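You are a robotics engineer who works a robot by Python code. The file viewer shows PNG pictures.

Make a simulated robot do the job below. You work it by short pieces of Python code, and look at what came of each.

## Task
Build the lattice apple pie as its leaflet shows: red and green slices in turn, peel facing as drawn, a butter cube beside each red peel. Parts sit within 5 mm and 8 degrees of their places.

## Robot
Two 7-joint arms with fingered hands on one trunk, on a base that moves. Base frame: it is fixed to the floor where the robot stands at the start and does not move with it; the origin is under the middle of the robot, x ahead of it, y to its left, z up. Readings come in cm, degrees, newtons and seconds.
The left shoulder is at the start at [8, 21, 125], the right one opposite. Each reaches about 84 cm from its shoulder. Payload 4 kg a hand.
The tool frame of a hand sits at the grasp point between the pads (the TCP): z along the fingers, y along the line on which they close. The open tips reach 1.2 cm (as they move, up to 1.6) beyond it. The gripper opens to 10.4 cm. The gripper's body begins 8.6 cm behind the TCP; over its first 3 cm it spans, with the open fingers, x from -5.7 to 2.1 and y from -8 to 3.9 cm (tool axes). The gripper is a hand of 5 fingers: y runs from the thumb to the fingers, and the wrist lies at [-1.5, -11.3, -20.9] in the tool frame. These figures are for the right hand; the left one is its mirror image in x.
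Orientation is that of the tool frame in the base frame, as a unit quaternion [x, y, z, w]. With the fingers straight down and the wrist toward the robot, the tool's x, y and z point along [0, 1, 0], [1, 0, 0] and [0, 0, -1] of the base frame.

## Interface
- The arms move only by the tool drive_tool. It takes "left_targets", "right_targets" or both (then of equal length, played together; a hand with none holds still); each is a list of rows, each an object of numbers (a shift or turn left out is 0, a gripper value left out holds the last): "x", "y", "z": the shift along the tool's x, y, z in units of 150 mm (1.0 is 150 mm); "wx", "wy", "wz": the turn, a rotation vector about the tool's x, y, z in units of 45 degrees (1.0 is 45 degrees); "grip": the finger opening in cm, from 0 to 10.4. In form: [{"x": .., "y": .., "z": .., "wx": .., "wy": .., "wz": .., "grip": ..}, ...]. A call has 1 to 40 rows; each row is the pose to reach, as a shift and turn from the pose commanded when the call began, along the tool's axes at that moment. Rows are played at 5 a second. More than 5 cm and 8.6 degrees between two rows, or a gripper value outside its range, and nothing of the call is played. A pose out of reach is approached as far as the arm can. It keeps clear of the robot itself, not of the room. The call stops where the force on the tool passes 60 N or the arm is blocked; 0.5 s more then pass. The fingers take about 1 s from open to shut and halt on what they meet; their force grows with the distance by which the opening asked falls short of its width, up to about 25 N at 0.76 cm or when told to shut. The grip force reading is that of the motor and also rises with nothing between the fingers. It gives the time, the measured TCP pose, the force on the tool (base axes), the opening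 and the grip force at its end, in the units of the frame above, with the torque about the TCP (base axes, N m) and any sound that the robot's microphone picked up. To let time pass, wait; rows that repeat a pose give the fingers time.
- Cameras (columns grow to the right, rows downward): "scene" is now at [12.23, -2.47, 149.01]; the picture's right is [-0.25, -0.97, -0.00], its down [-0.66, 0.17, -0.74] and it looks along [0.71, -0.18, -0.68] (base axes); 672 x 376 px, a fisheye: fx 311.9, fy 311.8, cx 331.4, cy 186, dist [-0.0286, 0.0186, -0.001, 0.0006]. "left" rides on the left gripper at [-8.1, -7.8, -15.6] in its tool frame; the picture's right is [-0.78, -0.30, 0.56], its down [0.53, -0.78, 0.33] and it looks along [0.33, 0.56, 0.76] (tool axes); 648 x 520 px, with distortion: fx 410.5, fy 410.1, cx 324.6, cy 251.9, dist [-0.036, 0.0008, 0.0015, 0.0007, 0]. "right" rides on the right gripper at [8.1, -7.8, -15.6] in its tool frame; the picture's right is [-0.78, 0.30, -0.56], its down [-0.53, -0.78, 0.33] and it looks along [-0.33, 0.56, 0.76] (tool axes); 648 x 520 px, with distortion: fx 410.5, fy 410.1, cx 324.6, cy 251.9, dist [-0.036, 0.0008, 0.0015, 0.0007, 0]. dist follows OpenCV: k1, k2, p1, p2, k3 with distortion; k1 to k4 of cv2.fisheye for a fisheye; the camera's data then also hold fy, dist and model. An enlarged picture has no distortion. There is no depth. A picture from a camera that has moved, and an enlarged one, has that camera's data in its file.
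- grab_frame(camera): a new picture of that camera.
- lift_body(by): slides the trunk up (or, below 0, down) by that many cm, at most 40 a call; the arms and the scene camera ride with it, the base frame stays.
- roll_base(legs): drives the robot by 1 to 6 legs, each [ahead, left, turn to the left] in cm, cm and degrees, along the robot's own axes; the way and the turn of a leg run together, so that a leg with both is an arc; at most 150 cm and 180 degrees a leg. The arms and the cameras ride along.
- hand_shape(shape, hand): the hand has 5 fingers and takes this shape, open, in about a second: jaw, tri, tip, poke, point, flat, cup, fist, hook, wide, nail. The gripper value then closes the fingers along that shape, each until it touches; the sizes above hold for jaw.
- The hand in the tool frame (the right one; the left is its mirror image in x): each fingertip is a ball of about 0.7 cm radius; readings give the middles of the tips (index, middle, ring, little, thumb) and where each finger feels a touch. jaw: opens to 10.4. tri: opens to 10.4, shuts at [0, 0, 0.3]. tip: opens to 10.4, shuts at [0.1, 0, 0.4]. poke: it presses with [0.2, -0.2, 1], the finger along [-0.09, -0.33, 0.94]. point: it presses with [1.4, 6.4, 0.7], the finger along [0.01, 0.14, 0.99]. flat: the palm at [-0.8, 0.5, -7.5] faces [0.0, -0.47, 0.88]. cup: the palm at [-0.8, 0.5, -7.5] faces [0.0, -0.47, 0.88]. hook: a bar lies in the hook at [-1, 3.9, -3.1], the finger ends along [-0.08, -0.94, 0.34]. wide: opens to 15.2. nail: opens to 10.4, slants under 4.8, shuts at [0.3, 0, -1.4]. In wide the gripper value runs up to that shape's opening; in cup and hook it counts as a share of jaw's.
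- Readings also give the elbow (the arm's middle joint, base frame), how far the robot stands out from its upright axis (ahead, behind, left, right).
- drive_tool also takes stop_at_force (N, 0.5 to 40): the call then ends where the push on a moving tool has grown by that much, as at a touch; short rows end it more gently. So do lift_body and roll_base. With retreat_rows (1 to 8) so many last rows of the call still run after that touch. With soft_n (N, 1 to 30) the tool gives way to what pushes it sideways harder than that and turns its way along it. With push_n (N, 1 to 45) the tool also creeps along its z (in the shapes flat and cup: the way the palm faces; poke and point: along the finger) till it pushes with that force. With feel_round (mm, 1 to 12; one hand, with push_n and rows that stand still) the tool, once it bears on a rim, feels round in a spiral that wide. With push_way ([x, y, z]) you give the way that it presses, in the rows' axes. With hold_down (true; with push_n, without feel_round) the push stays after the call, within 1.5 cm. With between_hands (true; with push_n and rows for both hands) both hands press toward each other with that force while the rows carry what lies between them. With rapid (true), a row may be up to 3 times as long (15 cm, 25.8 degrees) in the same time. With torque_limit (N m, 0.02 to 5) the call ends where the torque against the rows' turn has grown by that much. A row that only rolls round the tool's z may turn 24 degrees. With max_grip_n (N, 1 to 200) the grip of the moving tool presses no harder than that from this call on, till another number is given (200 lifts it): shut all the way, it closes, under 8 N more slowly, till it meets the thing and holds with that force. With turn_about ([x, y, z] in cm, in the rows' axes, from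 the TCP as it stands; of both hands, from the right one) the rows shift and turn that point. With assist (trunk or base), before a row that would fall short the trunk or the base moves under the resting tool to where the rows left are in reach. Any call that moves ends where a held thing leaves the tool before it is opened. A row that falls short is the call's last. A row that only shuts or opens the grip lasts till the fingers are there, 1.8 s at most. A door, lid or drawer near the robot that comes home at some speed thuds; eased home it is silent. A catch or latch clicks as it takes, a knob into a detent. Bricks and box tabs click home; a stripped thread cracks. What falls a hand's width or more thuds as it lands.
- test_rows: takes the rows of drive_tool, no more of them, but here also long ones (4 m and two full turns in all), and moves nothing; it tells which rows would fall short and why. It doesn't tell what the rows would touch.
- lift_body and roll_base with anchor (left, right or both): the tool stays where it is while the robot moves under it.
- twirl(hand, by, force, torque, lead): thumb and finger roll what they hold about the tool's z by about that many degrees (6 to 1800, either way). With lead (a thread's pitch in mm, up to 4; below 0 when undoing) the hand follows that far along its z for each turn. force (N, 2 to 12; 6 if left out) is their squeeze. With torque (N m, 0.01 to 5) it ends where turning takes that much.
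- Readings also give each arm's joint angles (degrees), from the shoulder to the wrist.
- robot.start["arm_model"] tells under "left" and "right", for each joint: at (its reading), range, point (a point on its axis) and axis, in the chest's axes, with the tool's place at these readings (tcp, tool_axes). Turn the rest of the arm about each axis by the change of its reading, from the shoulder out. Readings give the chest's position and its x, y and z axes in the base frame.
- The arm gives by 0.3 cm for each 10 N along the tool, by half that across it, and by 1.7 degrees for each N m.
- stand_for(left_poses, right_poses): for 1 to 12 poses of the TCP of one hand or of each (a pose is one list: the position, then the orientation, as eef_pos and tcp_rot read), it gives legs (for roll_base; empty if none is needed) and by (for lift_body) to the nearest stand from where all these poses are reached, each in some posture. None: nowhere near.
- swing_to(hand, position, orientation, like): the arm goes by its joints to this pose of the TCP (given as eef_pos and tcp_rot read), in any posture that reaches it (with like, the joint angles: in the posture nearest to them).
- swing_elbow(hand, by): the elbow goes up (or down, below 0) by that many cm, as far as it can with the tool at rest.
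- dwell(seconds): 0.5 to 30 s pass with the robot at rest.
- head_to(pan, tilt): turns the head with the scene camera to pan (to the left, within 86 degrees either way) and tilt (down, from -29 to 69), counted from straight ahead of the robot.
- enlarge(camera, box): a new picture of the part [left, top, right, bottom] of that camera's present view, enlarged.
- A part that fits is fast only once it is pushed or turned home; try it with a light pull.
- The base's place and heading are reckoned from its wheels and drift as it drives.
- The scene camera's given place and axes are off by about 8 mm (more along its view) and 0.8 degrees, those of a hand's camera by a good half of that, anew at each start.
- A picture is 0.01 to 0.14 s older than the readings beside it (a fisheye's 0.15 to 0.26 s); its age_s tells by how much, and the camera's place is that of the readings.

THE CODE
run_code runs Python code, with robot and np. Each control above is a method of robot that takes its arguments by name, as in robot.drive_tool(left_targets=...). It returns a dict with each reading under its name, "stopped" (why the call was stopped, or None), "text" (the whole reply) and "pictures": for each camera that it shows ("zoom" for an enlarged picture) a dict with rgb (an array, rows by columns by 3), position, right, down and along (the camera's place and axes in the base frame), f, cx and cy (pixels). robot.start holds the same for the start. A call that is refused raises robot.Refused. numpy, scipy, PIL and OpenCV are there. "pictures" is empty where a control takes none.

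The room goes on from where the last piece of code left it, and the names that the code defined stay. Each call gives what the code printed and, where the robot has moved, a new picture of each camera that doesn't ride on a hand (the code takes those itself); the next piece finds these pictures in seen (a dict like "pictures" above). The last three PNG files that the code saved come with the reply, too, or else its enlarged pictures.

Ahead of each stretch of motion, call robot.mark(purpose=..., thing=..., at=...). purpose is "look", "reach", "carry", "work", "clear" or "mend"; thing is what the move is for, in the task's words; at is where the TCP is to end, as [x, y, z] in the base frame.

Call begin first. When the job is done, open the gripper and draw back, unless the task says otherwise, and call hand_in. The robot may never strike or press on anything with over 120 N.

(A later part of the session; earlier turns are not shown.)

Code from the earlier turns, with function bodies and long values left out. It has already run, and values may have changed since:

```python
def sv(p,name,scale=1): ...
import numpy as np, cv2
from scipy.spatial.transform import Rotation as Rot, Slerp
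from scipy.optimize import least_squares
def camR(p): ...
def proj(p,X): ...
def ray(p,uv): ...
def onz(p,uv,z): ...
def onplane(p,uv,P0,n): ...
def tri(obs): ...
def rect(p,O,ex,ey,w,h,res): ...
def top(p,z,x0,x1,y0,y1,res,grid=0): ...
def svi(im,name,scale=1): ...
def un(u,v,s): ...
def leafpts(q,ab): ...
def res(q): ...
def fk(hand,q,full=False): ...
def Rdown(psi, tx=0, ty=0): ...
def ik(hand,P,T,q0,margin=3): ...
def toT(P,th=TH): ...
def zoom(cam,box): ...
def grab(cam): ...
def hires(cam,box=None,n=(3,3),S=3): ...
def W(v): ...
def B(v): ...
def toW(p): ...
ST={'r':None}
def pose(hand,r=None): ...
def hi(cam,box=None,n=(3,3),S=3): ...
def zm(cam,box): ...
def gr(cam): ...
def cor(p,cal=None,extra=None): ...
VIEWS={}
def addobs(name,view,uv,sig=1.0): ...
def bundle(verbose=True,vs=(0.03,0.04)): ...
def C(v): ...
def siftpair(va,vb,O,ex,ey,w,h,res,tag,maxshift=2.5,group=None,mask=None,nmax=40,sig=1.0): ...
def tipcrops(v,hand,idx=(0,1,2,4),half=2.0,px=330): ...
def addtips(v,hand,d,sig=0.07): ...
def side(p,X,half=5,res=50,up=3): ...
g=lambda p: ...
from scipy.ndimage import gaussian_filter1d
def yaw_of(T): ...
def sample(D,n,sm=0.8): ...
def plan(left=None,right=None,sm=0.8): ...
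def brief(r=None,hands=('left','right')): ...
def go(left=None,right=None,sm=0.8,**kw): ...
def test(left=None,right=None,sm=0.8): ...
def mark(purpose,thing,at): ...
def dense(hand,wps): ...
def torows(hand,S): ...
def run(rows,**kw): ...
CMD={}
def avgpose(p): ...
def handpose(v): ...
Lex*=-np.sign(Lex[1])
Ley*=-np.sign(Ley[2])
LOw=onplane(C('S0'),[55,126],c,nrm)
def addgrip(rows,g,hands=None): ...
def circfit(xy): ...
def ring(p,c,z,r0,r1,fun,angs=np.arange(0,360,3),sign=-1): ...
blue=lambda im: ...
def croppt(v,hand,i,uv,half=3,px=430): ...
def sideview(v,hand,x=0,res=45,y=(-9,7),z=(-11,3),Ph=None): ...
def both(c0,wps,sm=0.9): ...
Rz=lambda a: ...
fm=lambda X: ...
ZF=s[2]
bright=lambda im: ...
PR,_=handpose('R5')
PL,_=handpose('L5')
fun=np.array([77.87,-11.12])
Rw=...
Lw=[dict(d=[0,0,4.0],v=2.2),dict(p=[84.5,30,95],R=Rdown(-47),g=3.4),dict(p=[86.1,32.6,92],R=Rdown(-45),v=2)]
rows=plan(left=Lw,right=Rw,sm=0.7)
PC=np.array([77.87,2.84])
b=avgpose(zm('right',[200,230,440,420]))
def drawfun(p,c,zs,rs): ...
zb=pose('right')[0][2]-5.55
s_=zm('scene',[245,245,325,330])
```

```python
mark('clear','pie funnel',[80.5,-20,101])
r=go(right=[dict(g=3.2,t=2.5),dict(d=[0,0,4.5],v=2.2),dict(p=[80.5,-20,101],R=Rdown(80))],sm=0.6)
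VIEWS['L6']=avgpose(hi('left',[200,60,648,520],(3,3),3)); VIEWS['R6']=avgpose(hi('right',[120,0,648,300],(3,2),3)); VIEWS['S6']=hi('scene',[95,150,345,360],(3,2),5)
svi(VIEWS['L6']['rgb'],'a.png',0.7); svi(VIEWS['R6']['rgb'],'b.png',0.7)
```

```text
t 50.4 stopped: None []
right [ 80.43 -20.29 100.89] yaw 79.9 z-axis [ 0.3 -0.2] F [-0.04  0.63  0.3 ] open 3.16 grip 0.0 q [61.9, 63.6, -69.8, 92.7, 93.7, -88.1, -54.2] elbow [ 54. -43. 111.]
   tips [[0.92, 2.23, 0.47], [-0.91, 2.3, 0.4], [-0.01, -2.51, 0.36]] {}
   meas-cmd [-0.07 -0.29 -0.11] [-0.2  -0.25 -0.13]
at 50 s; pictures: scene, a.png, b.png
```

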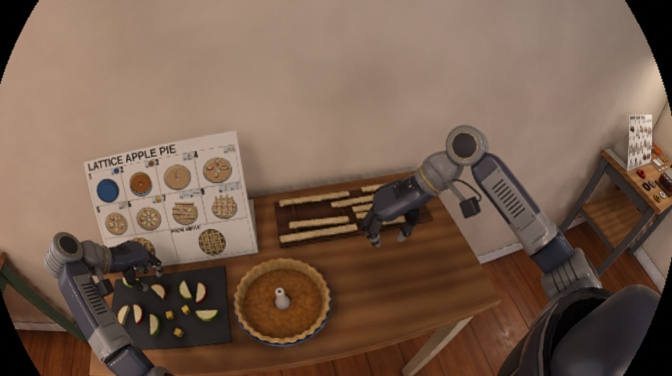

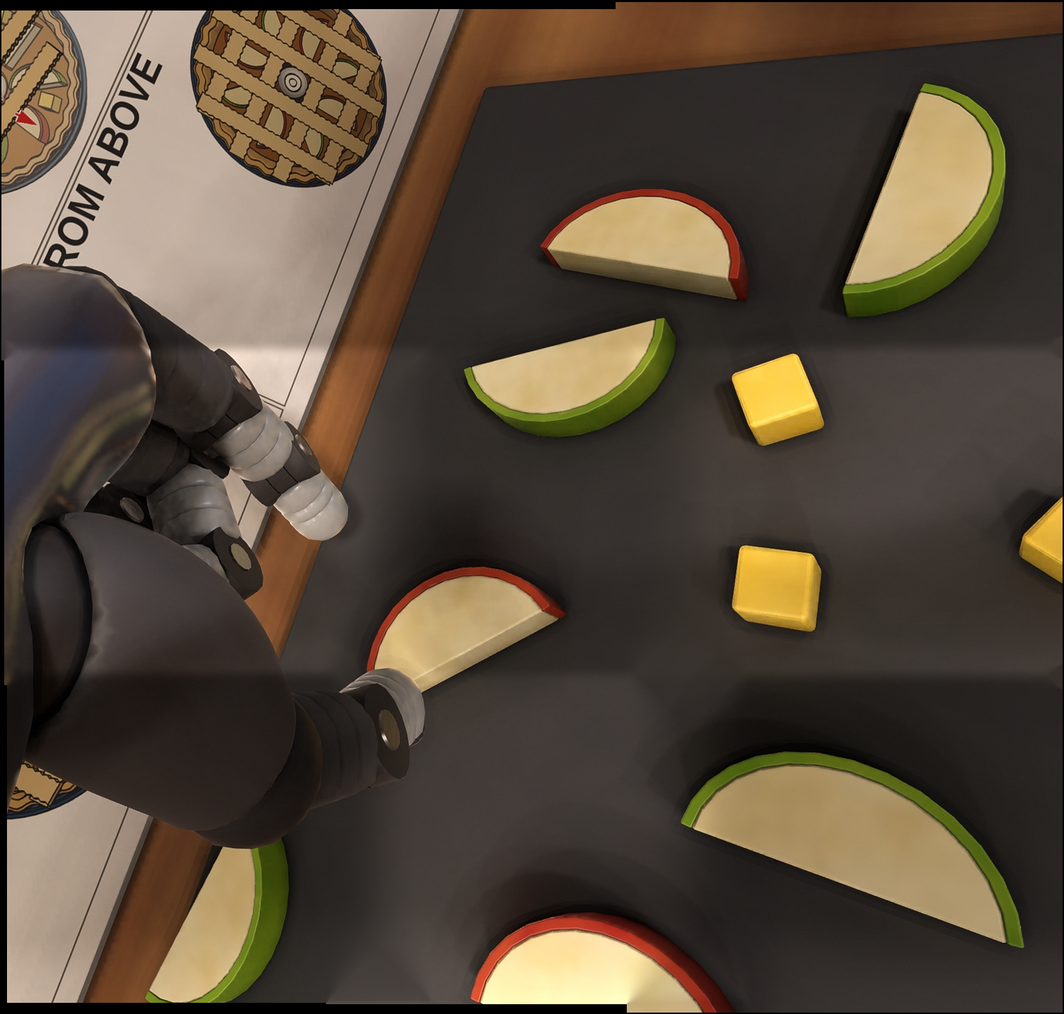

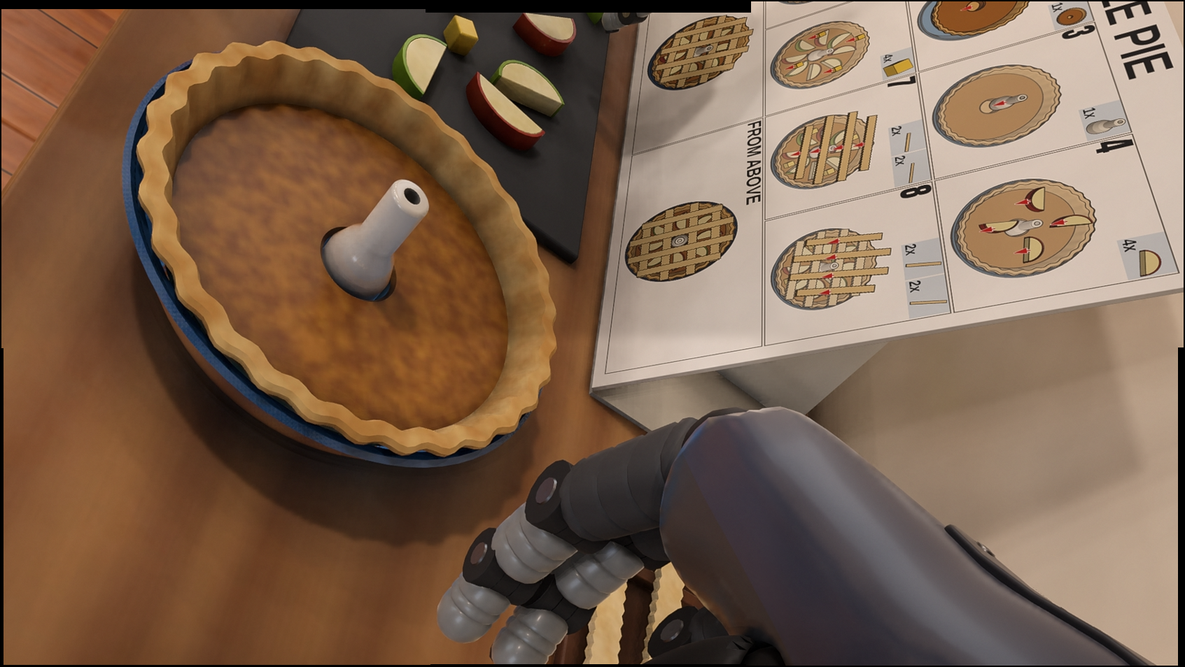

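```python
lib8=r'''
def samp(p,X):
    uv=proj(p,X).astype(np.float32); sh=uv.shape[:-1]; uv=uv.reshape(sh[0],-1,2)
    return cv2.remap(np.asarray(p['rgb']).astype(np.float32),uv[...,0],uv[...,1],cv2.INTER_LINEAR).reshape(sh+(3,))
SL=dict(R=2.55,off=0.55)  # flesh radius, centre's distance behind the straight edge
def slice_model(R,off):
    h=np.sqrt(R*R-off*off); a0=np.arccos(off/R); a=np.linspace(-a0+0.06,a0-0.06,50)
    arc=np.c_[R*np.cos(a)-off,R*np.sin(a)]; na=np.c_[np.cos(a),np.sin(a)]
    t=np.linspace(-h+0.2,h-0.2,40); return np.r_[arc,np.c_[0*t,t]],np.r_[na,np.tile([-1,0],(40,1))]
def R2(a): a=np.radians(a); return np.array([[np.cos(a),-np.sin(a)],[np.sin(a),np.cos(a)]])
def edges(p,pts,nr,z,rng,kind):
    s=np.arange(-rng-0.12,rng+0.12,0.015); xy=pts[:,None]+s[None,:,None]*nr[:,None]
    im=samp(p,np.concatenate([xy,np.full(xy.shape[:2]+(1,),z)],-1))+1
    rr,gg,bb=im[...,0],im[...,1],im[...,2]
    if kind=='slice': f=np.log(bb+12); good=(gg/rr>0.74)&(gg/rr<0.97)&(bb/rr>0.42)&(bb/rr<0.80)&(rr>70)
    elif kind=='cube': f=np.log(gg+15); good=(gg/rr>0.66)&(gg/rr<0.97)&(bb/rr<0.55)&(rr>90)
    else: f=np.log(gg+15); good=(gg/rr>0.64)&(gg/rr<0.92)&(bb/rr>0.3)&(bb/rr<0.68)&(rr>80)
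    g=-gaussian_filter1d(f,1.8,axis=1,order=1)*np.roll(good,6,axis=1)*(np.roll(im.sum(-1),-6,axis=1)>8); g[:,:8]=0; g[:,-8:]=0
    g=np.where(g>0.006,np.minimum(g,0.03)+0.05*g,0)*np.exp(-0.5*(s/rng)**2); k=g.argmax(1); i=np.arange(len(pts))
    g2=-gaussian_filter1d(f,1.8,axis=1,order=1)
    for _ in range(4):
        k=np.clip(k,1,len(s)-2); k=k+(g2[i,k+1]>g2[i,k])-((g2[i,k-1]>g2[i,k])&(g2[i,k+1]<=g2[i,k])).astype(int)
    return xy[i,k],g.max(1)>0
def fitshape(ps,x0,z,kind='slice',freez=False,model=None,rngs=(0.6,0.35,0.2,0.12),free=False):
    # x: reference point (middle of the straight edge for a slice) and heading (peel direction)
    ps=ps if isinstance(ps,list) else [ps]; x=np.r_[x0,z].astype(float); M,N=model or slice_model(**SL)
    for rng in rngs:
        E=[]
        for p in ps:
            e,ok=edges(p,M@R2(x[2]).T+x[:2],N@R2(x[2]).T,x[3],rng,kind); E.append((p,np.c_[e,np.full(len(e),x[3])][ok],ok))
        def f(y):
            out=[]; zz=y[3] if freez else z
            for p,e,ok in E:
                o=p['position']; q=(o+(e-o)*((zz-o[2])/(e[:,2]-o[2]))[:,None])[:,:2]
                q=(q-y[:2])@R2(y[2]); d=((q-M[ok])*N[ok]).sum(1)
                if free: d=d-y[4]*(np.arange(len(M))[ok]<50)-y[5]*(np.arange(len(M))[ok]<50)*N[ok,0]
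                out.append(d)
            return np.r_[np.concatenate(out),1e-3*(y[:4]-x),1e-3*y[4:]]
        s=least_squares(f,np.r_[x,0,0],loss='cauchy',f_scale=rng/8); x=s.x[:4]
    d=abs(s.fun[:-6]); info=(int((d<0.04).sum()),len(M)*len(ps))
    return (x,info,s.x[4:]) if free else (x,info)
def outline(kind):
    if kind=='slice':
        M,_=slice_model(SL['R']+0.18,SL['off']); return M
    if kind=='cube': return cube_model()[0]
def cube_model(a=0.66):
    t=np.linspace(-a+0.15,a-0.15,12); M=np.c_[a+0*t,t]; N=np.tile([1.,0],(12,1))
    return np.concatenate([M@R2(k).T for k in (0,90,180,270)]),np.concatenate([N@R2(k).T for k in (0,90,180,270)])
def overlay(p,z,x0,x1,y0,y1,res,items,grid=0):
    im=top(p,z,x0,x1,y0,y1,res,grid).copy()
    for M,x,col in items:
        for q in M@R2(x[2]).T+x[:2]: cv2.circle(im,(int(round((y1-q[1])*res)),int(round((x1-q[0])*res))),1,col,-1)
    return im
'''
open('lib8.py','w').write(lib8); exec(lib8)
fm=lambda X:(np.hypot(X[...,0]-78,X[...,1]-2.9)<7.8)&(np.hypot(X[...,0]-78,X[...,1]-2.9)>2.4)
for va,vb in (('R6','S6'),('R6','R5'),('S6','L5')): print(va,vb,siftpair(va,vb,[88,13,88.86],[0,-1,0],[-1,0,0],20,20,22,'pie',1.0,mask=fm,nmax=15,sig=2))
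for va,vb in (('R6','S6'),('L6','S6'),('L6','L2'),('S6','L2')): print(va,vb,siftpair(va,vb,LOw,Lex,Ley,42,30,25,'leaf',1.5,nmax=15))
PT=bundle(1)
g0={'G1':(90.6,41.9,170.3),'R1':(80.15,42.25,72.6),'R2':(80.2,39.25,-76.9),'G2':(77.1,34.55,-85.7),'R3':(85.55,33.3,-45),'G3':(85.4,24.9,112.5),'R4':(84.25,22.4,-97),'G4':(79.1,20.3,174.1)}
for n in ('G3','R4','G4','R3','G2'):
    print(n,fitshape([C(v) for v in ('L0','L2','L6','S4b','S6')],np.array(g0[n])-[0.3,0.1,0],88.0,freez=True,free=True))
```

```text
R6 S6 (125, 15, array([-0.2 ,  0.04]))
R6 R5 (19, 15, array([-0.13,  0.03]))
S6 L5 (55, 15, array([ 0.04, -0.  ]))
R6 S6 (1022, 15, array([-0.01, -0.06]))
L6 S6 (163, 15, array([-0.3 ,  0.04]))
L6 L2 (159, 15, array([-0.09,  0.03]))
S6 L2 (460, 15, array([ 0.19, -0.03]))
left [-0.45 -0.03  0.28 -0.24 -0.62 -0.04] sd [0.06 0.07 0.08 0.1  0.1  0.08]
right [-0.36 -0.27 -0.93  0.1   0.01  0.25] sd [0.06 0.07 0.07 0.1  0.08 0.08]
scene [-0.64  0.17 -0.3   0.24  0.08  0.52] sd [0.13 0.13 0.08 0.1  0.1  0.06]
odo [ 0.19 -0.6  -0.65] cost 132.5 n 1146 heights {'fill0': (np.float64(88.06), np.float64(0.09)), 'striptop': (np.float64(87.88), np.float64(0.1))}
G3 (array([ 85.28,  24.73, 112.45,  87.98]), (430, 450), array([ 0.04, -0.12]))
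R4 (array([ 84.05,  22.29, -96.97,  87.98]), (423, 450), array([ 0.06, -0.13]))
G4 (array([ 78.96,  20.14, 174.71,  87.97]), (422, 450), array([ 0.05, -0.13]))
R3 (array([ 85.24,  33.13, -45.13,  88.04]), (359, 450), array([ 0.06, -0.12]))
G2 (array([ 76.83,  34.37, -85.82,  88.02]), (419, 450), array([ 0.03, -0.11]))
at 50 s; pictures: none, as the robot has not moved
```

```python
SL.update(R=2.60,off=0.67)
X=np.array([PT[n] for n in PT if n.startswith('leaf')]); c=X.mean(0); nrm=np.linalg.svd(X-c)[2][2]; nrm*=-np.sign(nrm[0])
Lex=np.cross([0,0,1],nrm); Lex/=np.linalg.norm(Lex); Lex*=-np.sign(Lex[1]); Ley=np.cross(Lex,nrm); Ley*=-np.sign(Ley[2]); LOw=onplane(C('S0'),[55,126],c,nrm); print(LOw,Lex,Ley,np.std((X-c)@nrm))
p6=LOw+15.9*Lex+17*Ley; uv=proj(C(VIEWS['R6']['base']|{'extra':VIEWS['R6']['extra']}),p6); print(uv)
z6=avgpose(zm('right',[uv[0]-45,max(0,uv[1]-36),uv[0]+45,max(0,uv[1]-36)+72])); z6['extra']=VIEWS['R6']['extra']
O6=LOw+11.9*Lex+13*Ley; O7=LOw+22*Lex+13*Ley
I6=rect(C(z6),O6,Lex,Ley,8,8,125); I7=rect(C('L2'),O7,Lex,Ley,8,8,125)
uv=proj(C(VIEWS['S6']['base']|{'extra':VIEWS['S6']['extra']}),p6); z6s=zm('scene',[uv[0]-22,uv[1]-22,uv[0]+22,uv[1]+22]); z6s['extra']=VIEWS['S6']['extra']
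svi(I6,'a.png'); svi(I7,'b.png'); svi(rect(C(z6s),O6,Lex,Ley,8,8,125),'c.png')
```

```text
[109.24  48.52 112.53] [-0.01 -1.    0.  ] [-0.5   0.01 -0.87] 0.09384051428211938
[491.98  19.17]
at 50 s; pictures: a.png, b.png, c.png
```

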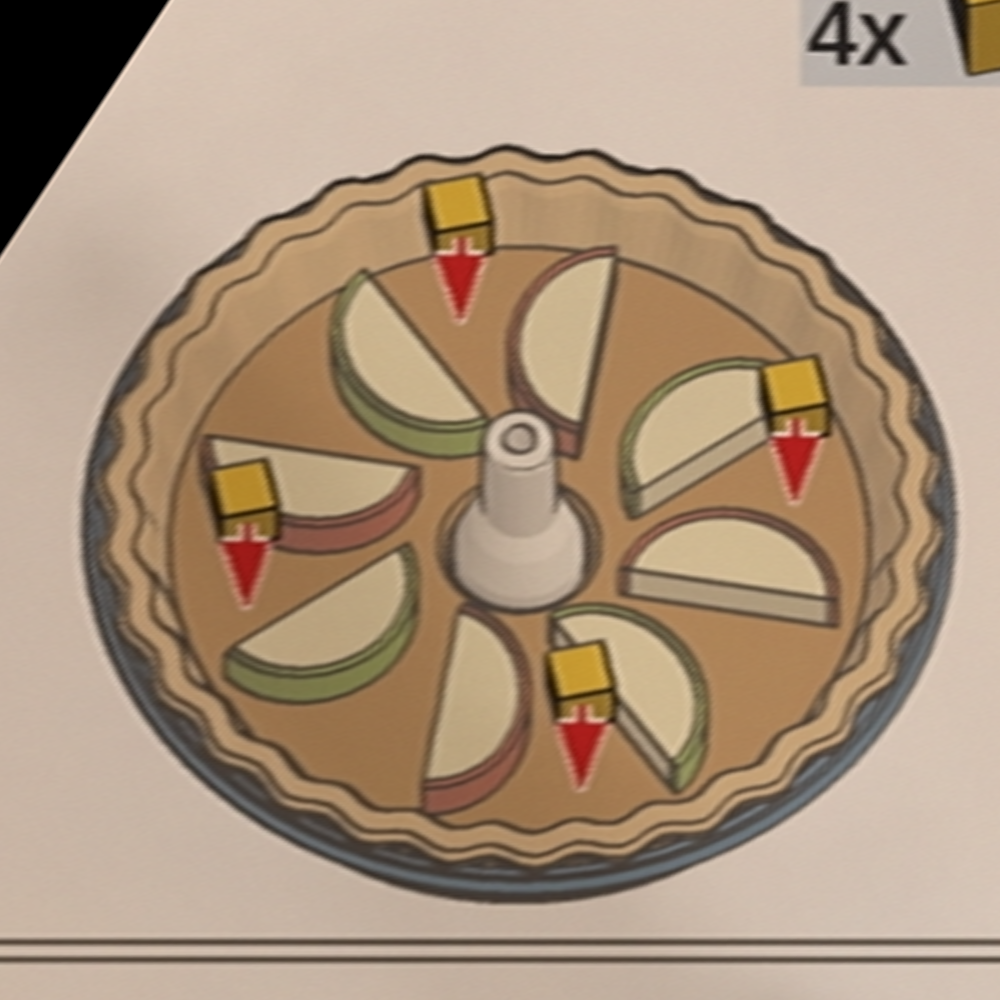

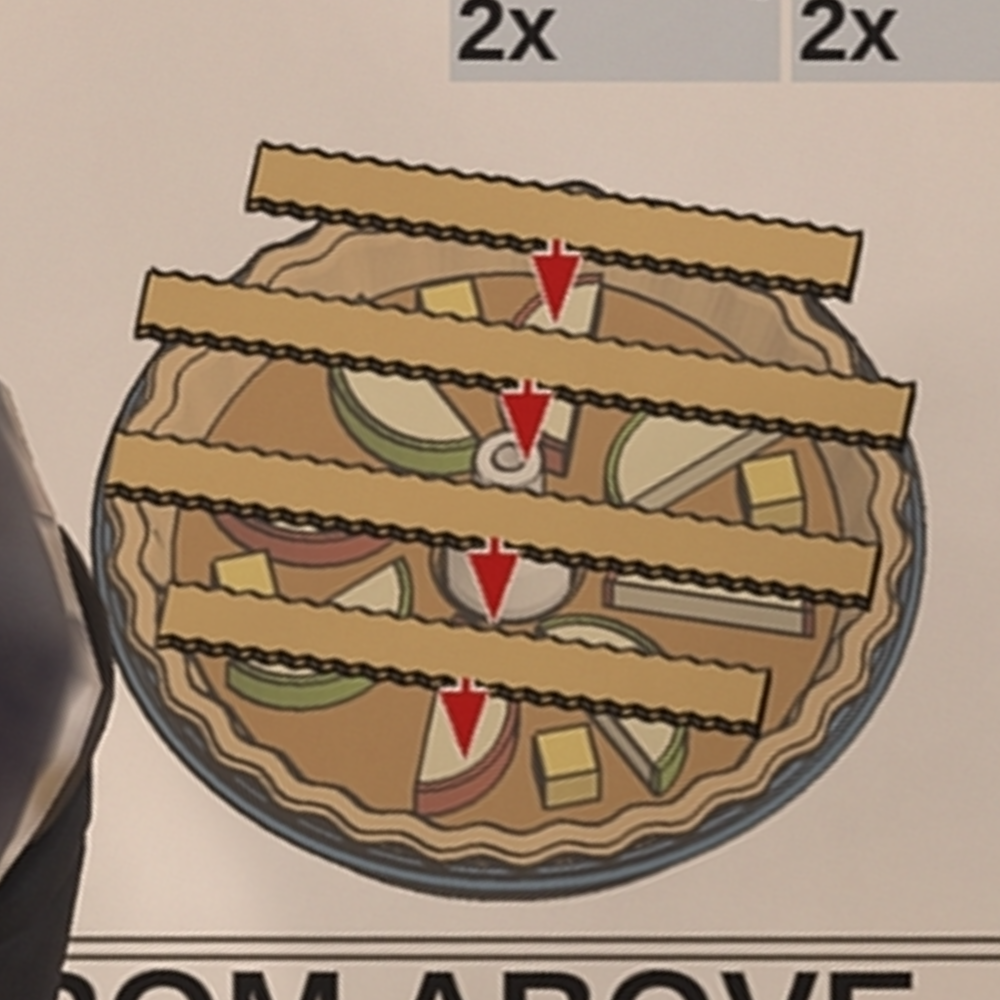

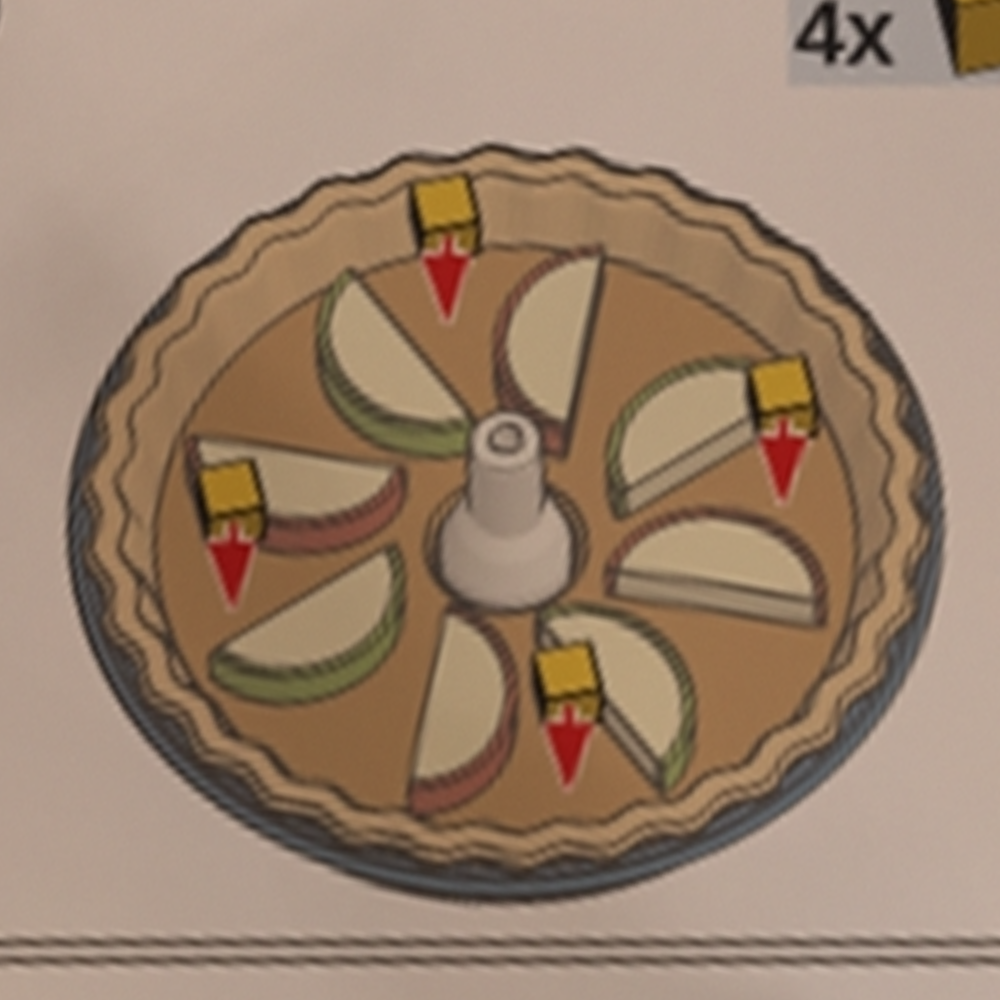

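```python
ZS_=88.0; OBJ={}
vs=[C(v) for v in ('L0','L2','L6','S4b','S6')]
for n in g0:
    x,info=fitshape(vs,np.array(g0[n])-[0.25,0.15,0],ZS_); OBJ[n]=x[:3]; print(n,x,info)
for n,x in {'B1':(75.35,43.95,35),'B2':(79.15,29.55,3),'B3':(80.05,25.35,28),'B4':(74.4,27.25,-20)}.items():
    x,info=fitshape([C(v) for v in ('L0','S4b','S6','L2')],x,ZS_,'cube',model=cube_model(),rngs=(0.3,0.2,0.12)); OBJ[n]=x[:3]; print(n,x,info)
svi(overlay(C('S4b'),ZS_,70,94,14,48,34,[(outline('cube' if n[0]=='B' else 'slice'),x,(0,255,255)) for n,x in OBJ.items()]),'a.png')
print(handpose('L6')[0],CMD['left'][0])
svi(np.hstack([top(C('L6'),z,76,88,18,32,45,1) for z in (88.0,86.7)]),'b.png')
```

```text
G1 [ 90.28  41.53 170.81  88.  ] (320, 450)
R1 [79.89 41.91 72.93 88.  ] (249, 450)
R2 [ 79.91  39.01 -76.56  88.  ] (363, 450)
G2 [ 76.84  34.38 -85.79  88.  ] (429, 450)
R3 [ 85.26  33.13 -44.98  88.  ] (339, 450)
G3 [ 85.26  24.73 112.47  88.  ] (421, 450)
R4 [ 84.03  22.29 -96.96  88.  ] (402, 450)
G4 [ 78.96  20.15 174.66  88.  ] (412, 450)
B1 [75.35 43.75 38.71 88.  ] (48, 192)
B2 [79.09 29.47 11.14 88.  ] (88, 192)
B3 [80.06 25.25 31.22 88.  ] (89, 192)
B4 [ 74.47  27.21 -26.13  88.  ] (93, 192)
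[86.27 32.66 91.94] [86.1 32.6 92. ]
at 50 s; pictures: a.png, b.png
```

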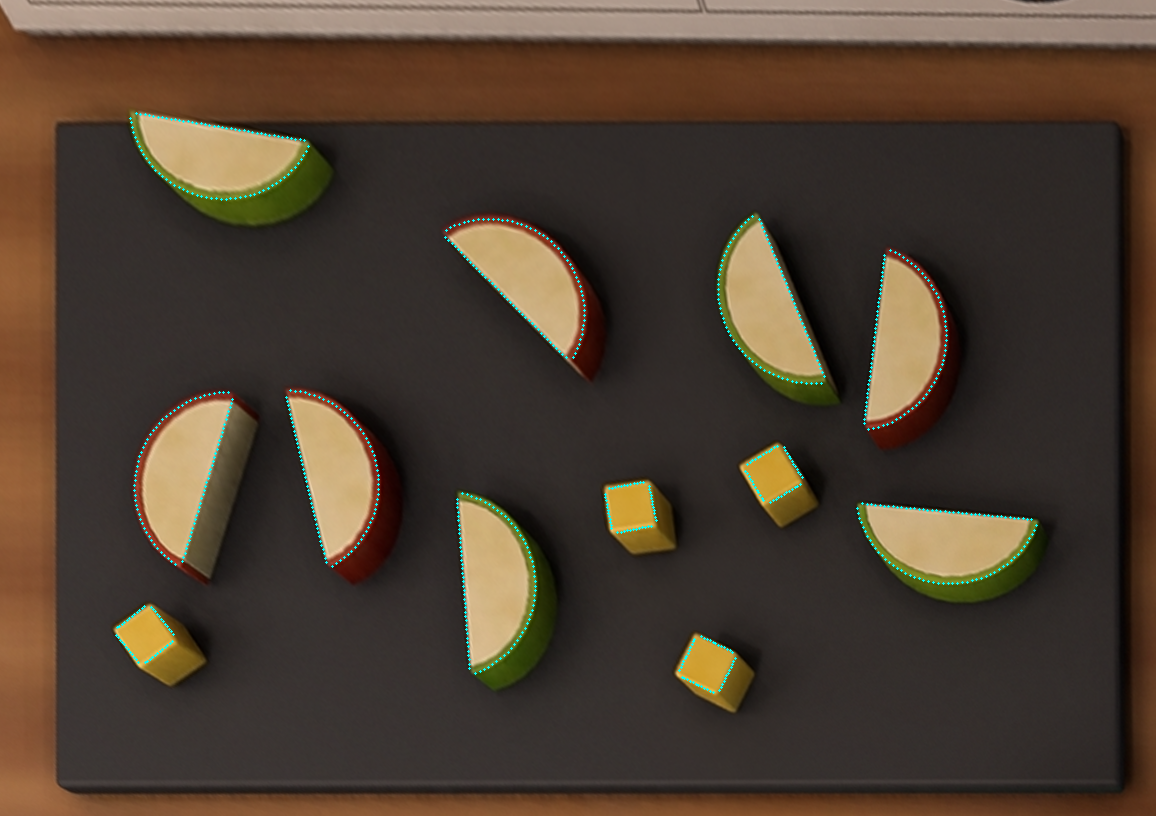

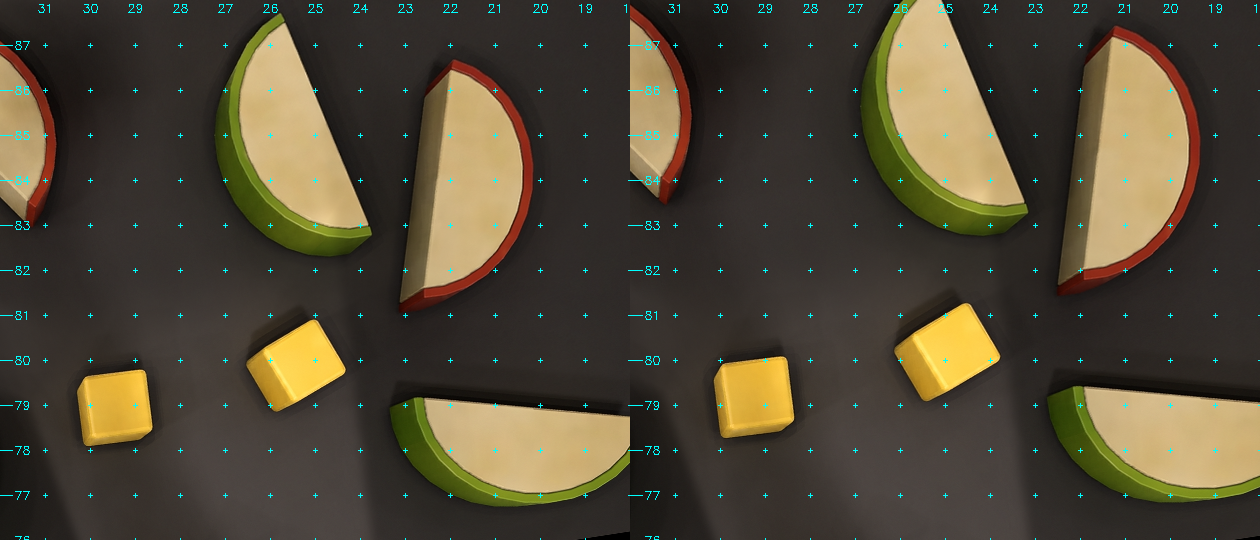

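```python
def u2(a): return np.array([np.cos(np.radians(a)),np.sin(np.radians(a))])
def grippt(x): return x[:2]+1.06*u2(x[2])
PL,TL=handpose('L6'); CMD['left']=(PL,Rot.from_matrix([CMD['left'][1],TL]).mean().as_matrix())
g=np.r_[grippt(OBJ['R3']),87.97]
mark('reach','red apple slice',g)
rows=plan(left=[dict(p=g+[0,0,2.4],R=Rdown(-45),v=1.6),dict(p=g,v=1.3)],sm=0.6)
r=run(addgrip(rows,0.0),max_grip_n=9)
a=avgpose(zm('left',[230,240,460,425])); svi(a['rgb'],'a.png',1.3); s_=zm('scene',[125,255,190,320]); svi(s_['rgb'],'b.png')
print(fitshape(C(a),OBJ['R3'],88.0))
```

```text
t 52.4 stopped: None []
left [85.92 32.4  88.  ] yaw -44.9 z-axis [ 0.5 -0.1] F [0.33 0.25 4.  ] open 1.91 grip 1.3 q [17.8, 27.8, 14.6, 81.4, 29.7, -96.9, -69.4] elbow [55. 26. 98.]
   tips [[-0.11, 1.5, 0.35], [0.94, -0.51, -4.7], [0.04, -1.81, 0.34]] {'left_touch': [[-0.13, 1.04, 0.57], None, None, None, [-0.2, -1.94, 1.02]]}
   meas-cmd [-0.09  0.01  0.03] [-0.09 -0.48  0.1 ]
(array([ 85.06,  33.12, -44.69,  88.  ]), (60, 90))
at 52 s; pictures: scene, a.png, b.png
```

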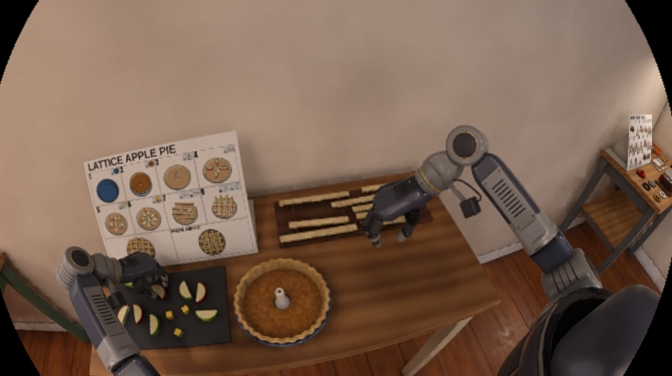

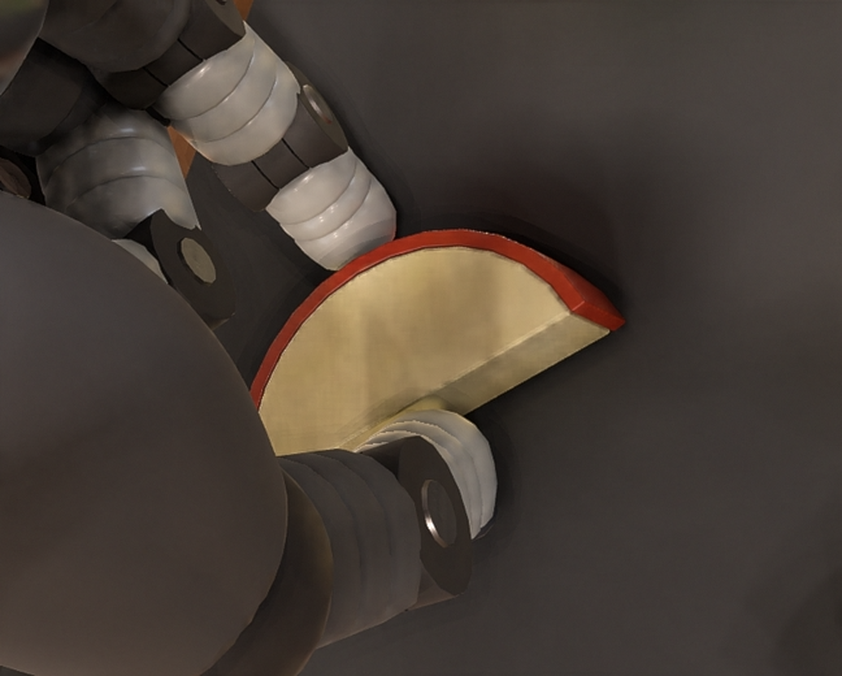

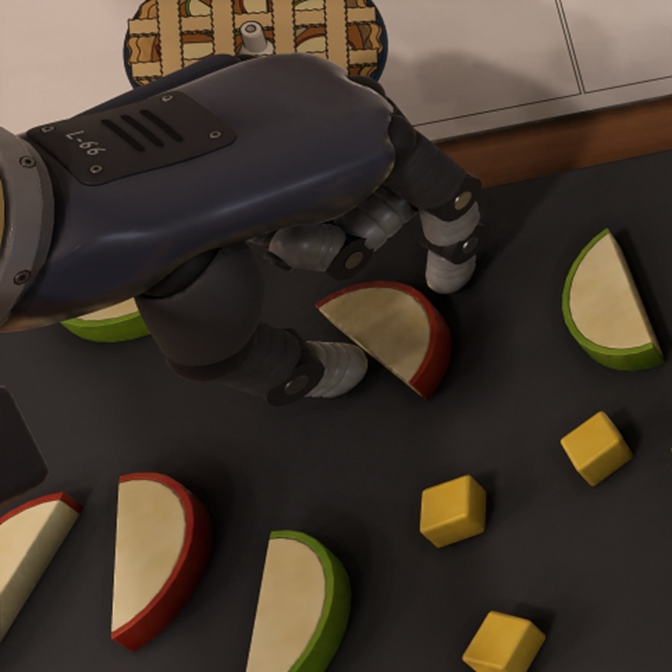

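```python
P0,T0=CMD['left']; rows=torows('left',[(P0+[0,0,0.2],T0,None)]*2); rows[-1]['grip']=0.0
r=run({'left_targets':rows},max_grip_n=9)
```

```text
t 53.3 stopped: None []
left [86.09 32.42 88.11] yaw -44.9 z-axis [ 0.5 -0.1] F [ 0.22 -0.02  1.1 ] open 1.54 grip 8.4 q [17.9, 27.9, 14.6, 81.4, 29.6, -97.1, -69.3] elbow [55. 26. 98.]
   tips [[-0.11, 1.41, 0.37], [0.86, -0.28, -5.23], [-0.06, -1.68, 0.34]] {'left_touch': [[-0.05, 0.98, 0.43], None, None, None, [0.03, -1.12, 0.32]]}
   meas-cmd [ 0.08  0.04 -0.06] [-0.09 -0.48  0.1 ]
at 53 s; pictures: scene
```

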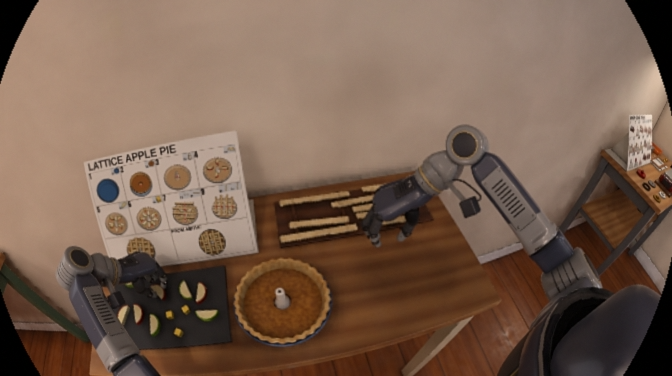

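```python
def slot(phi): return np.r_[PC+5.30*u2(phi)-0.97*u2(phi+90),phi+90]
t=slot(-90); g=np.r_[grippt(t)+[0.07,0],90.2]
mark('carry','red apple slice',g)
r=go(left=[dict(d=[0,0,2.5],v=2),dict(p=[84,24,95.5],R=Rdown(-35)),dict(p=[79.5,4,96.8],R=Rdown(-5)),dict(p=np.r_[g[:2],96.3],R=Rdown(0),v=2.4),dict(p=g+[0,0,2.2],v=1.5)],sm=0.7)
a=avgpose(zm('left',[230,200,500,440])); b=avgpose(zm('right',[190,20,420,205])); s_=zm('scene',[232,245,337,350])
svi(a['rgb'],'a.png',1.3); svi(b['rgb'],'b.png',1.4); svi(s_['rgb'],'c.png',1.2)
```

```text
t 57.3 stopped: None []
left [78.   -2.51 92.38] yaw -0.1 z-axis [ 0.3 -0.1] F [ 0.5  0.1 -0.5] open 1.58 grip 9.1 q [-35.8, 20.1, -12.4, 101.0, -23.0, -93.7, 41.6] elbow [50. 19. 96.]
   tips [[-0.11, 1.41, 0.37], [0.95, -0.18, -5.96], [0.03, -1.58, 0.26]] {'left_touch': [[-0.11, 0.99, 0.36], None, None, None, [0.03, -1.1, 0.38]]}
   meas-cmd [-0.03 -0.05 -0.02] [-0.1  -0.35 -0.09]
at 57 s; pictures: scene, a.png, b.png, c.png
```

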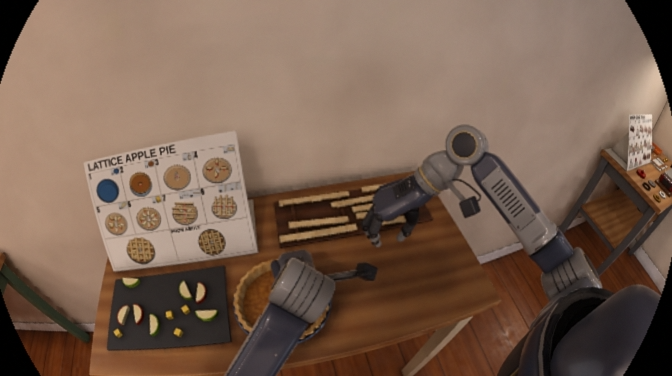

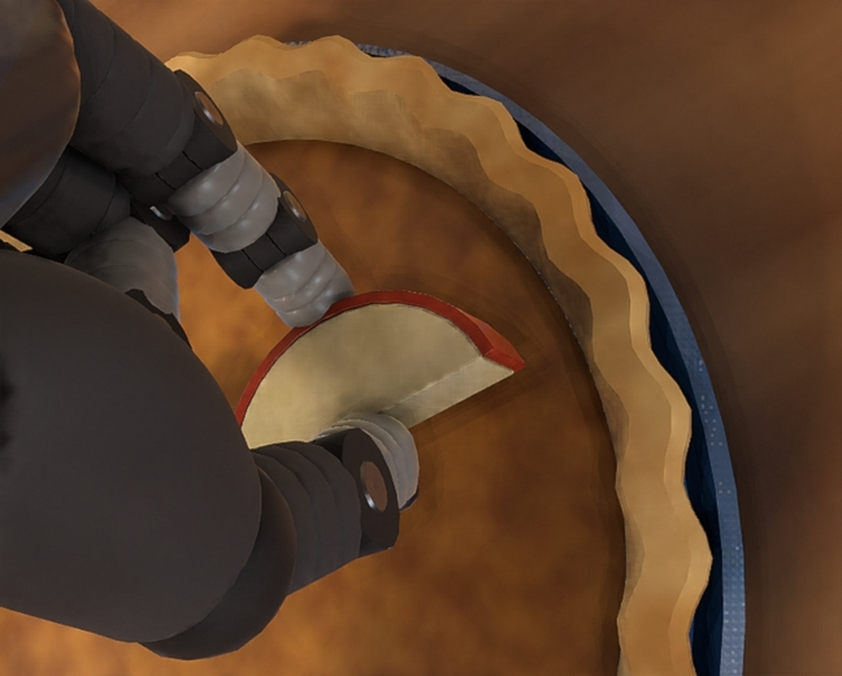

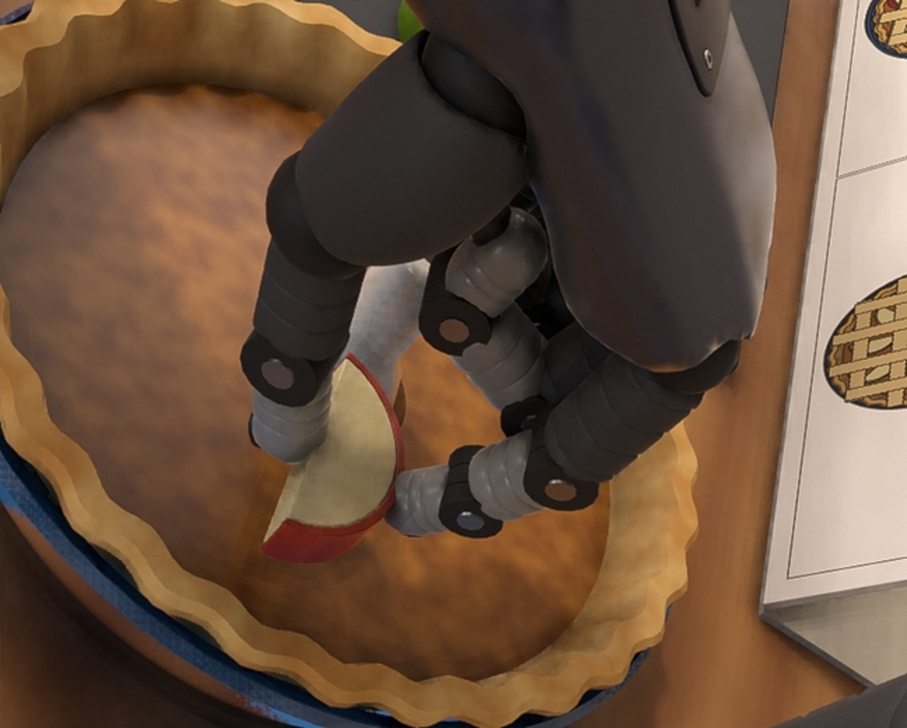

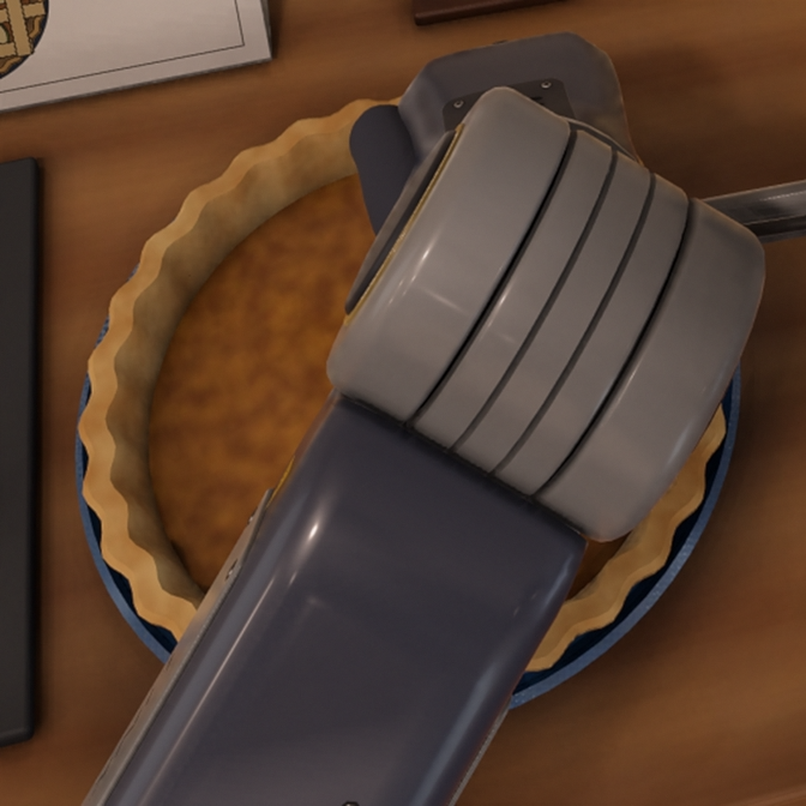

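```python
lib9=r'''
def matches(pa,pb,O,ex,ey,w,h,res,mask,maxshift=0.7):
    ims=[cv2.cvtColor(rect(p,O,ex,ey,w,h,res),cv2.COLOR_RGB2GRAY) for p in (pa,pb)]
    X=np.asarray(O)+np.arange(ims[0].shape[1])[None,:,None]/res*np.asarray(ex)+np.arange(ims[0].shape[0])[:,None,None]/res*np.asarray(ey)
    m=mask(X); F=[]
    for im in ims:
        f=np.log(im.astype(np.float32)+5); F.append(cv2.GaussianBlur(f,(0,0),0.05*res)-cv2.GaussianBlur(f,(0,0),0.3*res))
    h_=int(0.6*res); sh=int(maxshift*res); A=[]; Bq=[]; Q=[]
    for j in range(h_+sh,ims[0].shape[0]-h_-sh-1,h_):
        for i in range(h_+sh,ims[0].shape[1]-h_-sh-1,h_):
            if not m[j,i] or ims[1][j-h_:j+h_+1,i-h_:i+h_+1].min()<2 or ims[0][j-h_:j+h_+1,i-h_:i+h_+1].min()<2: continue
            cc=cv2.matchTemplate(F[1][j-h_-sh:j+h_+sh+1,i-h_-sh:i+h_+sh+1],F[0][j-h_:j+h_+1,i-h_:i+h_+1],cv2.TM_CCOEFF_NORMED)
            _,mx,_,(u,v)=cv2.minMaxLoc(cc)
            if mx<0.6 or min(u,v)<1 or max(u,v)>2*sh-1: continue
            cu=cc[v,u-1]-2*mx+cc[v,u+1]; cv_=cc[v-1,u]-2*mx+cc[v+1,u]
            if max(cu,cv_)>-0.01: continue
            du=u-sh+0.5*(cc[v,u-1]-cc[v,u+1])/cu; dv=v-sh+0.5*(cc[v-1,u]-cc[v+1,u])/cv_
            A.append(X[j,i]); Bq.append(X[j,i]+du/res*np.asarray(ex)+dv/res*np.asarray(ey))
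    return np.array(A).reshape(-1,3),np.array(Bq).reshape(-1,3)
def piemask(X):
    r=np.hypot(X[...,0]-PC[0],X[...,1]-PC[1]); return (r<7.9)&(r>2.5)
def localize(p,refs=('S6','R6'),sig=None):
    p.pop('extra',None); q=C(p); A=[]; UV=[]
    for v in refs:
        a,b=matches(C(v),q,[PC[0]+10,PC[1]+10,ZF],[0,-1,0],[-1,0,0],20,20,20,piemask); A.append(a); UV.append(proj(q,b) if len(b) else np.zeros((0,2))); 
    A=np.concatenate(A); UV=np.concatenate(UV)
    if len(A)<8: print('localize: too few',len(A)); return p
    sc=np.linalg.norm(A.mean(0)-q['position'])/q['f']; sp=np.r_[[0.1]*3,[0.07]*3]
    d=onz(q,UV,ZF)-A; D=np.linalg.norm(d[:,None]-d[None],axis=2); k=D[(D<0.06).sum(1).argmax()]<0.1; A,UV=A[k],UV[k]
    if len(A)<6: print('localize: too few agree',len(A)); return p
    def f(e):
        r=((proj(cor(p,None,e),A)-UV)*sc/0.04).ravel(); return np.r_[r/np.sqrt(np.sqrt(1+r*r)),e/sp]
    s=least_squares(f,np.zeros(6)); p['extra']=s.x; print('localize',p['cam'],len(A),'of',len(k),'shift',np.median(d[k],0)[:2],'rms %.3f'%np.sqrt(np.mean((proj(C(p),A)-UV)**2)*sc*sc)); return p
'''
open('lib9.py','w').write(lib9); exec(lib9)
localize(a); localize(b); Ph,Th=handpose(a); print(Ph,yaw_of(Th))
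x0=np.r_[Ph[:2]-1.13*u2(0),0]
print(fitshape(C(a),x0,Ph[2]-0.13),fitshape(C(b),x0,Ph[2]-0.13)); x,info=fitshape([C(a),C(b)],x0,Ph[2]-0.13,freez=True); print(x,info,'target',t)
svi(np.hstack([overlay(C(p),x[3],73,83,-8,3,55,[(outline('slice'),x,(0,255,255))],1) for p in (a,b)]),'a.png')
svi(sideview(b,'left',0.15,Ph=(Ph,Th),y=(-6,6),z=(-9,2),res=55),'b.png'); print(ST['r']['left_fingertips'])
```

```text
localize left 57 of 104 shift [-0.05  0.02] rms 0.041
localize right 329 of 431 shift [-0.02 -0.04] rms 0.039
[78.02 -2.49 92.34] -0.1384237765929601
(array([ 76.86,  -2.68, -16.63,  92.21]), (60, 90)) (array([76.9 , -2.44,  0.79, 92.21]), (61, 90))
[ 76.85  -2.67 -12.62  92.3 ] (107, 180) target [76.9  -2.46  0.  ]
[[-0.11, 1.41, 0.37], [0.95, -0.18, -5.96], [2.56, -0.51, -6.62], [3.63, -0.58, -7.02], [0.03, -1.58, 0.26]]
at 57 s; pictures: a.png, b.png
```

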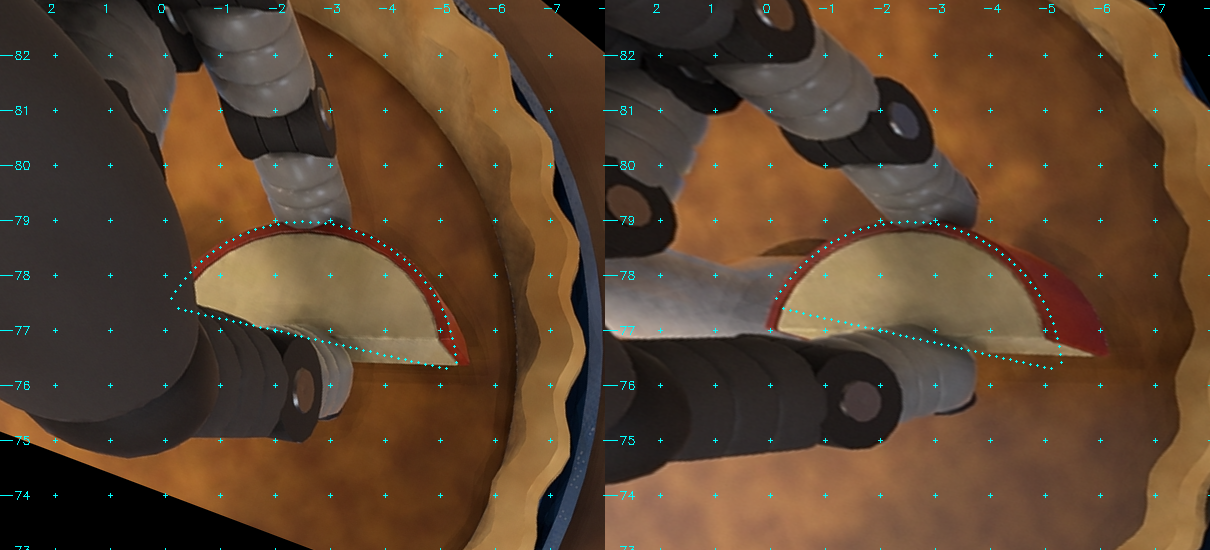

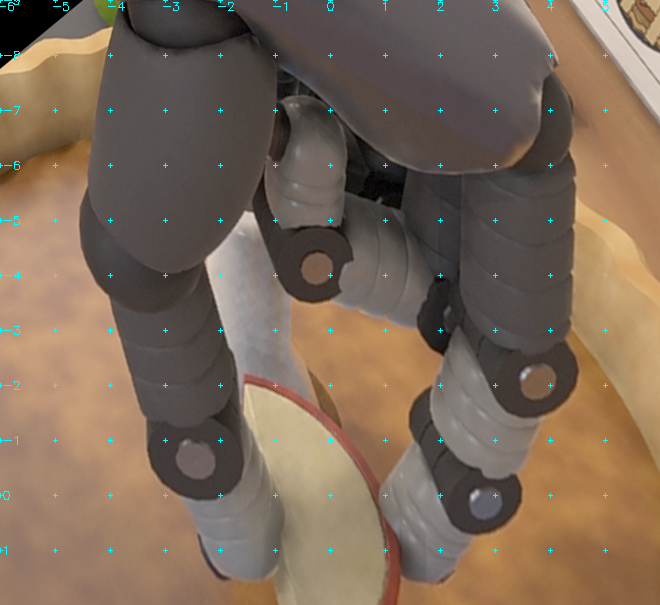

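```python
CMD['left']=(Ph,CMD['left'][1])
r=go(left=[dict(d=[-0.02,0.08,-1.5],R=Rz(1)@CMD['left'][1],v=1.0),dict(d=[0,0,-0.85],v=0.35)],sm=0.5,stop_at_force=2)
print(r['left_fingertips'],r['left_touch'])
```

```text
t 59.1 stopped: None []
left [78.04 -2.39 90.06] yaw 0.9 z-axis [ 0.3 -0. ] F [0.28 0.11 0.5 ] open 1.58 grip 8.7 q [-35.8, 17.9, -12.5, 98.7, -23.9, -90.2, 44.1] elbow [50. 19. 96.]
   tips [[-0.11, 1.41, 0.37], [0.95, -0.18, -5.96], [0.03, -1.58, 0.26]] {'left_touch': [[-0.08, 1.01, 0.32], None, None, None, [-0.02, -1.08, 0.3]]}
   meas-cmd [0.05 0.03 0.07] [-0.03 -0.25 -0.1 ]
[[-0.11, 1.41, 0.37], [0.95, -0.18, -5.96], [2.56, -0.51, -6.62], [3.63, -0.58, -7.02], [0.03, -1.58, 0.26]] [[-0.08, 1.01, 0.32], None, None, None, [-0.02, -1.08, 0.3]]
at 59 s; pictures: scene
```

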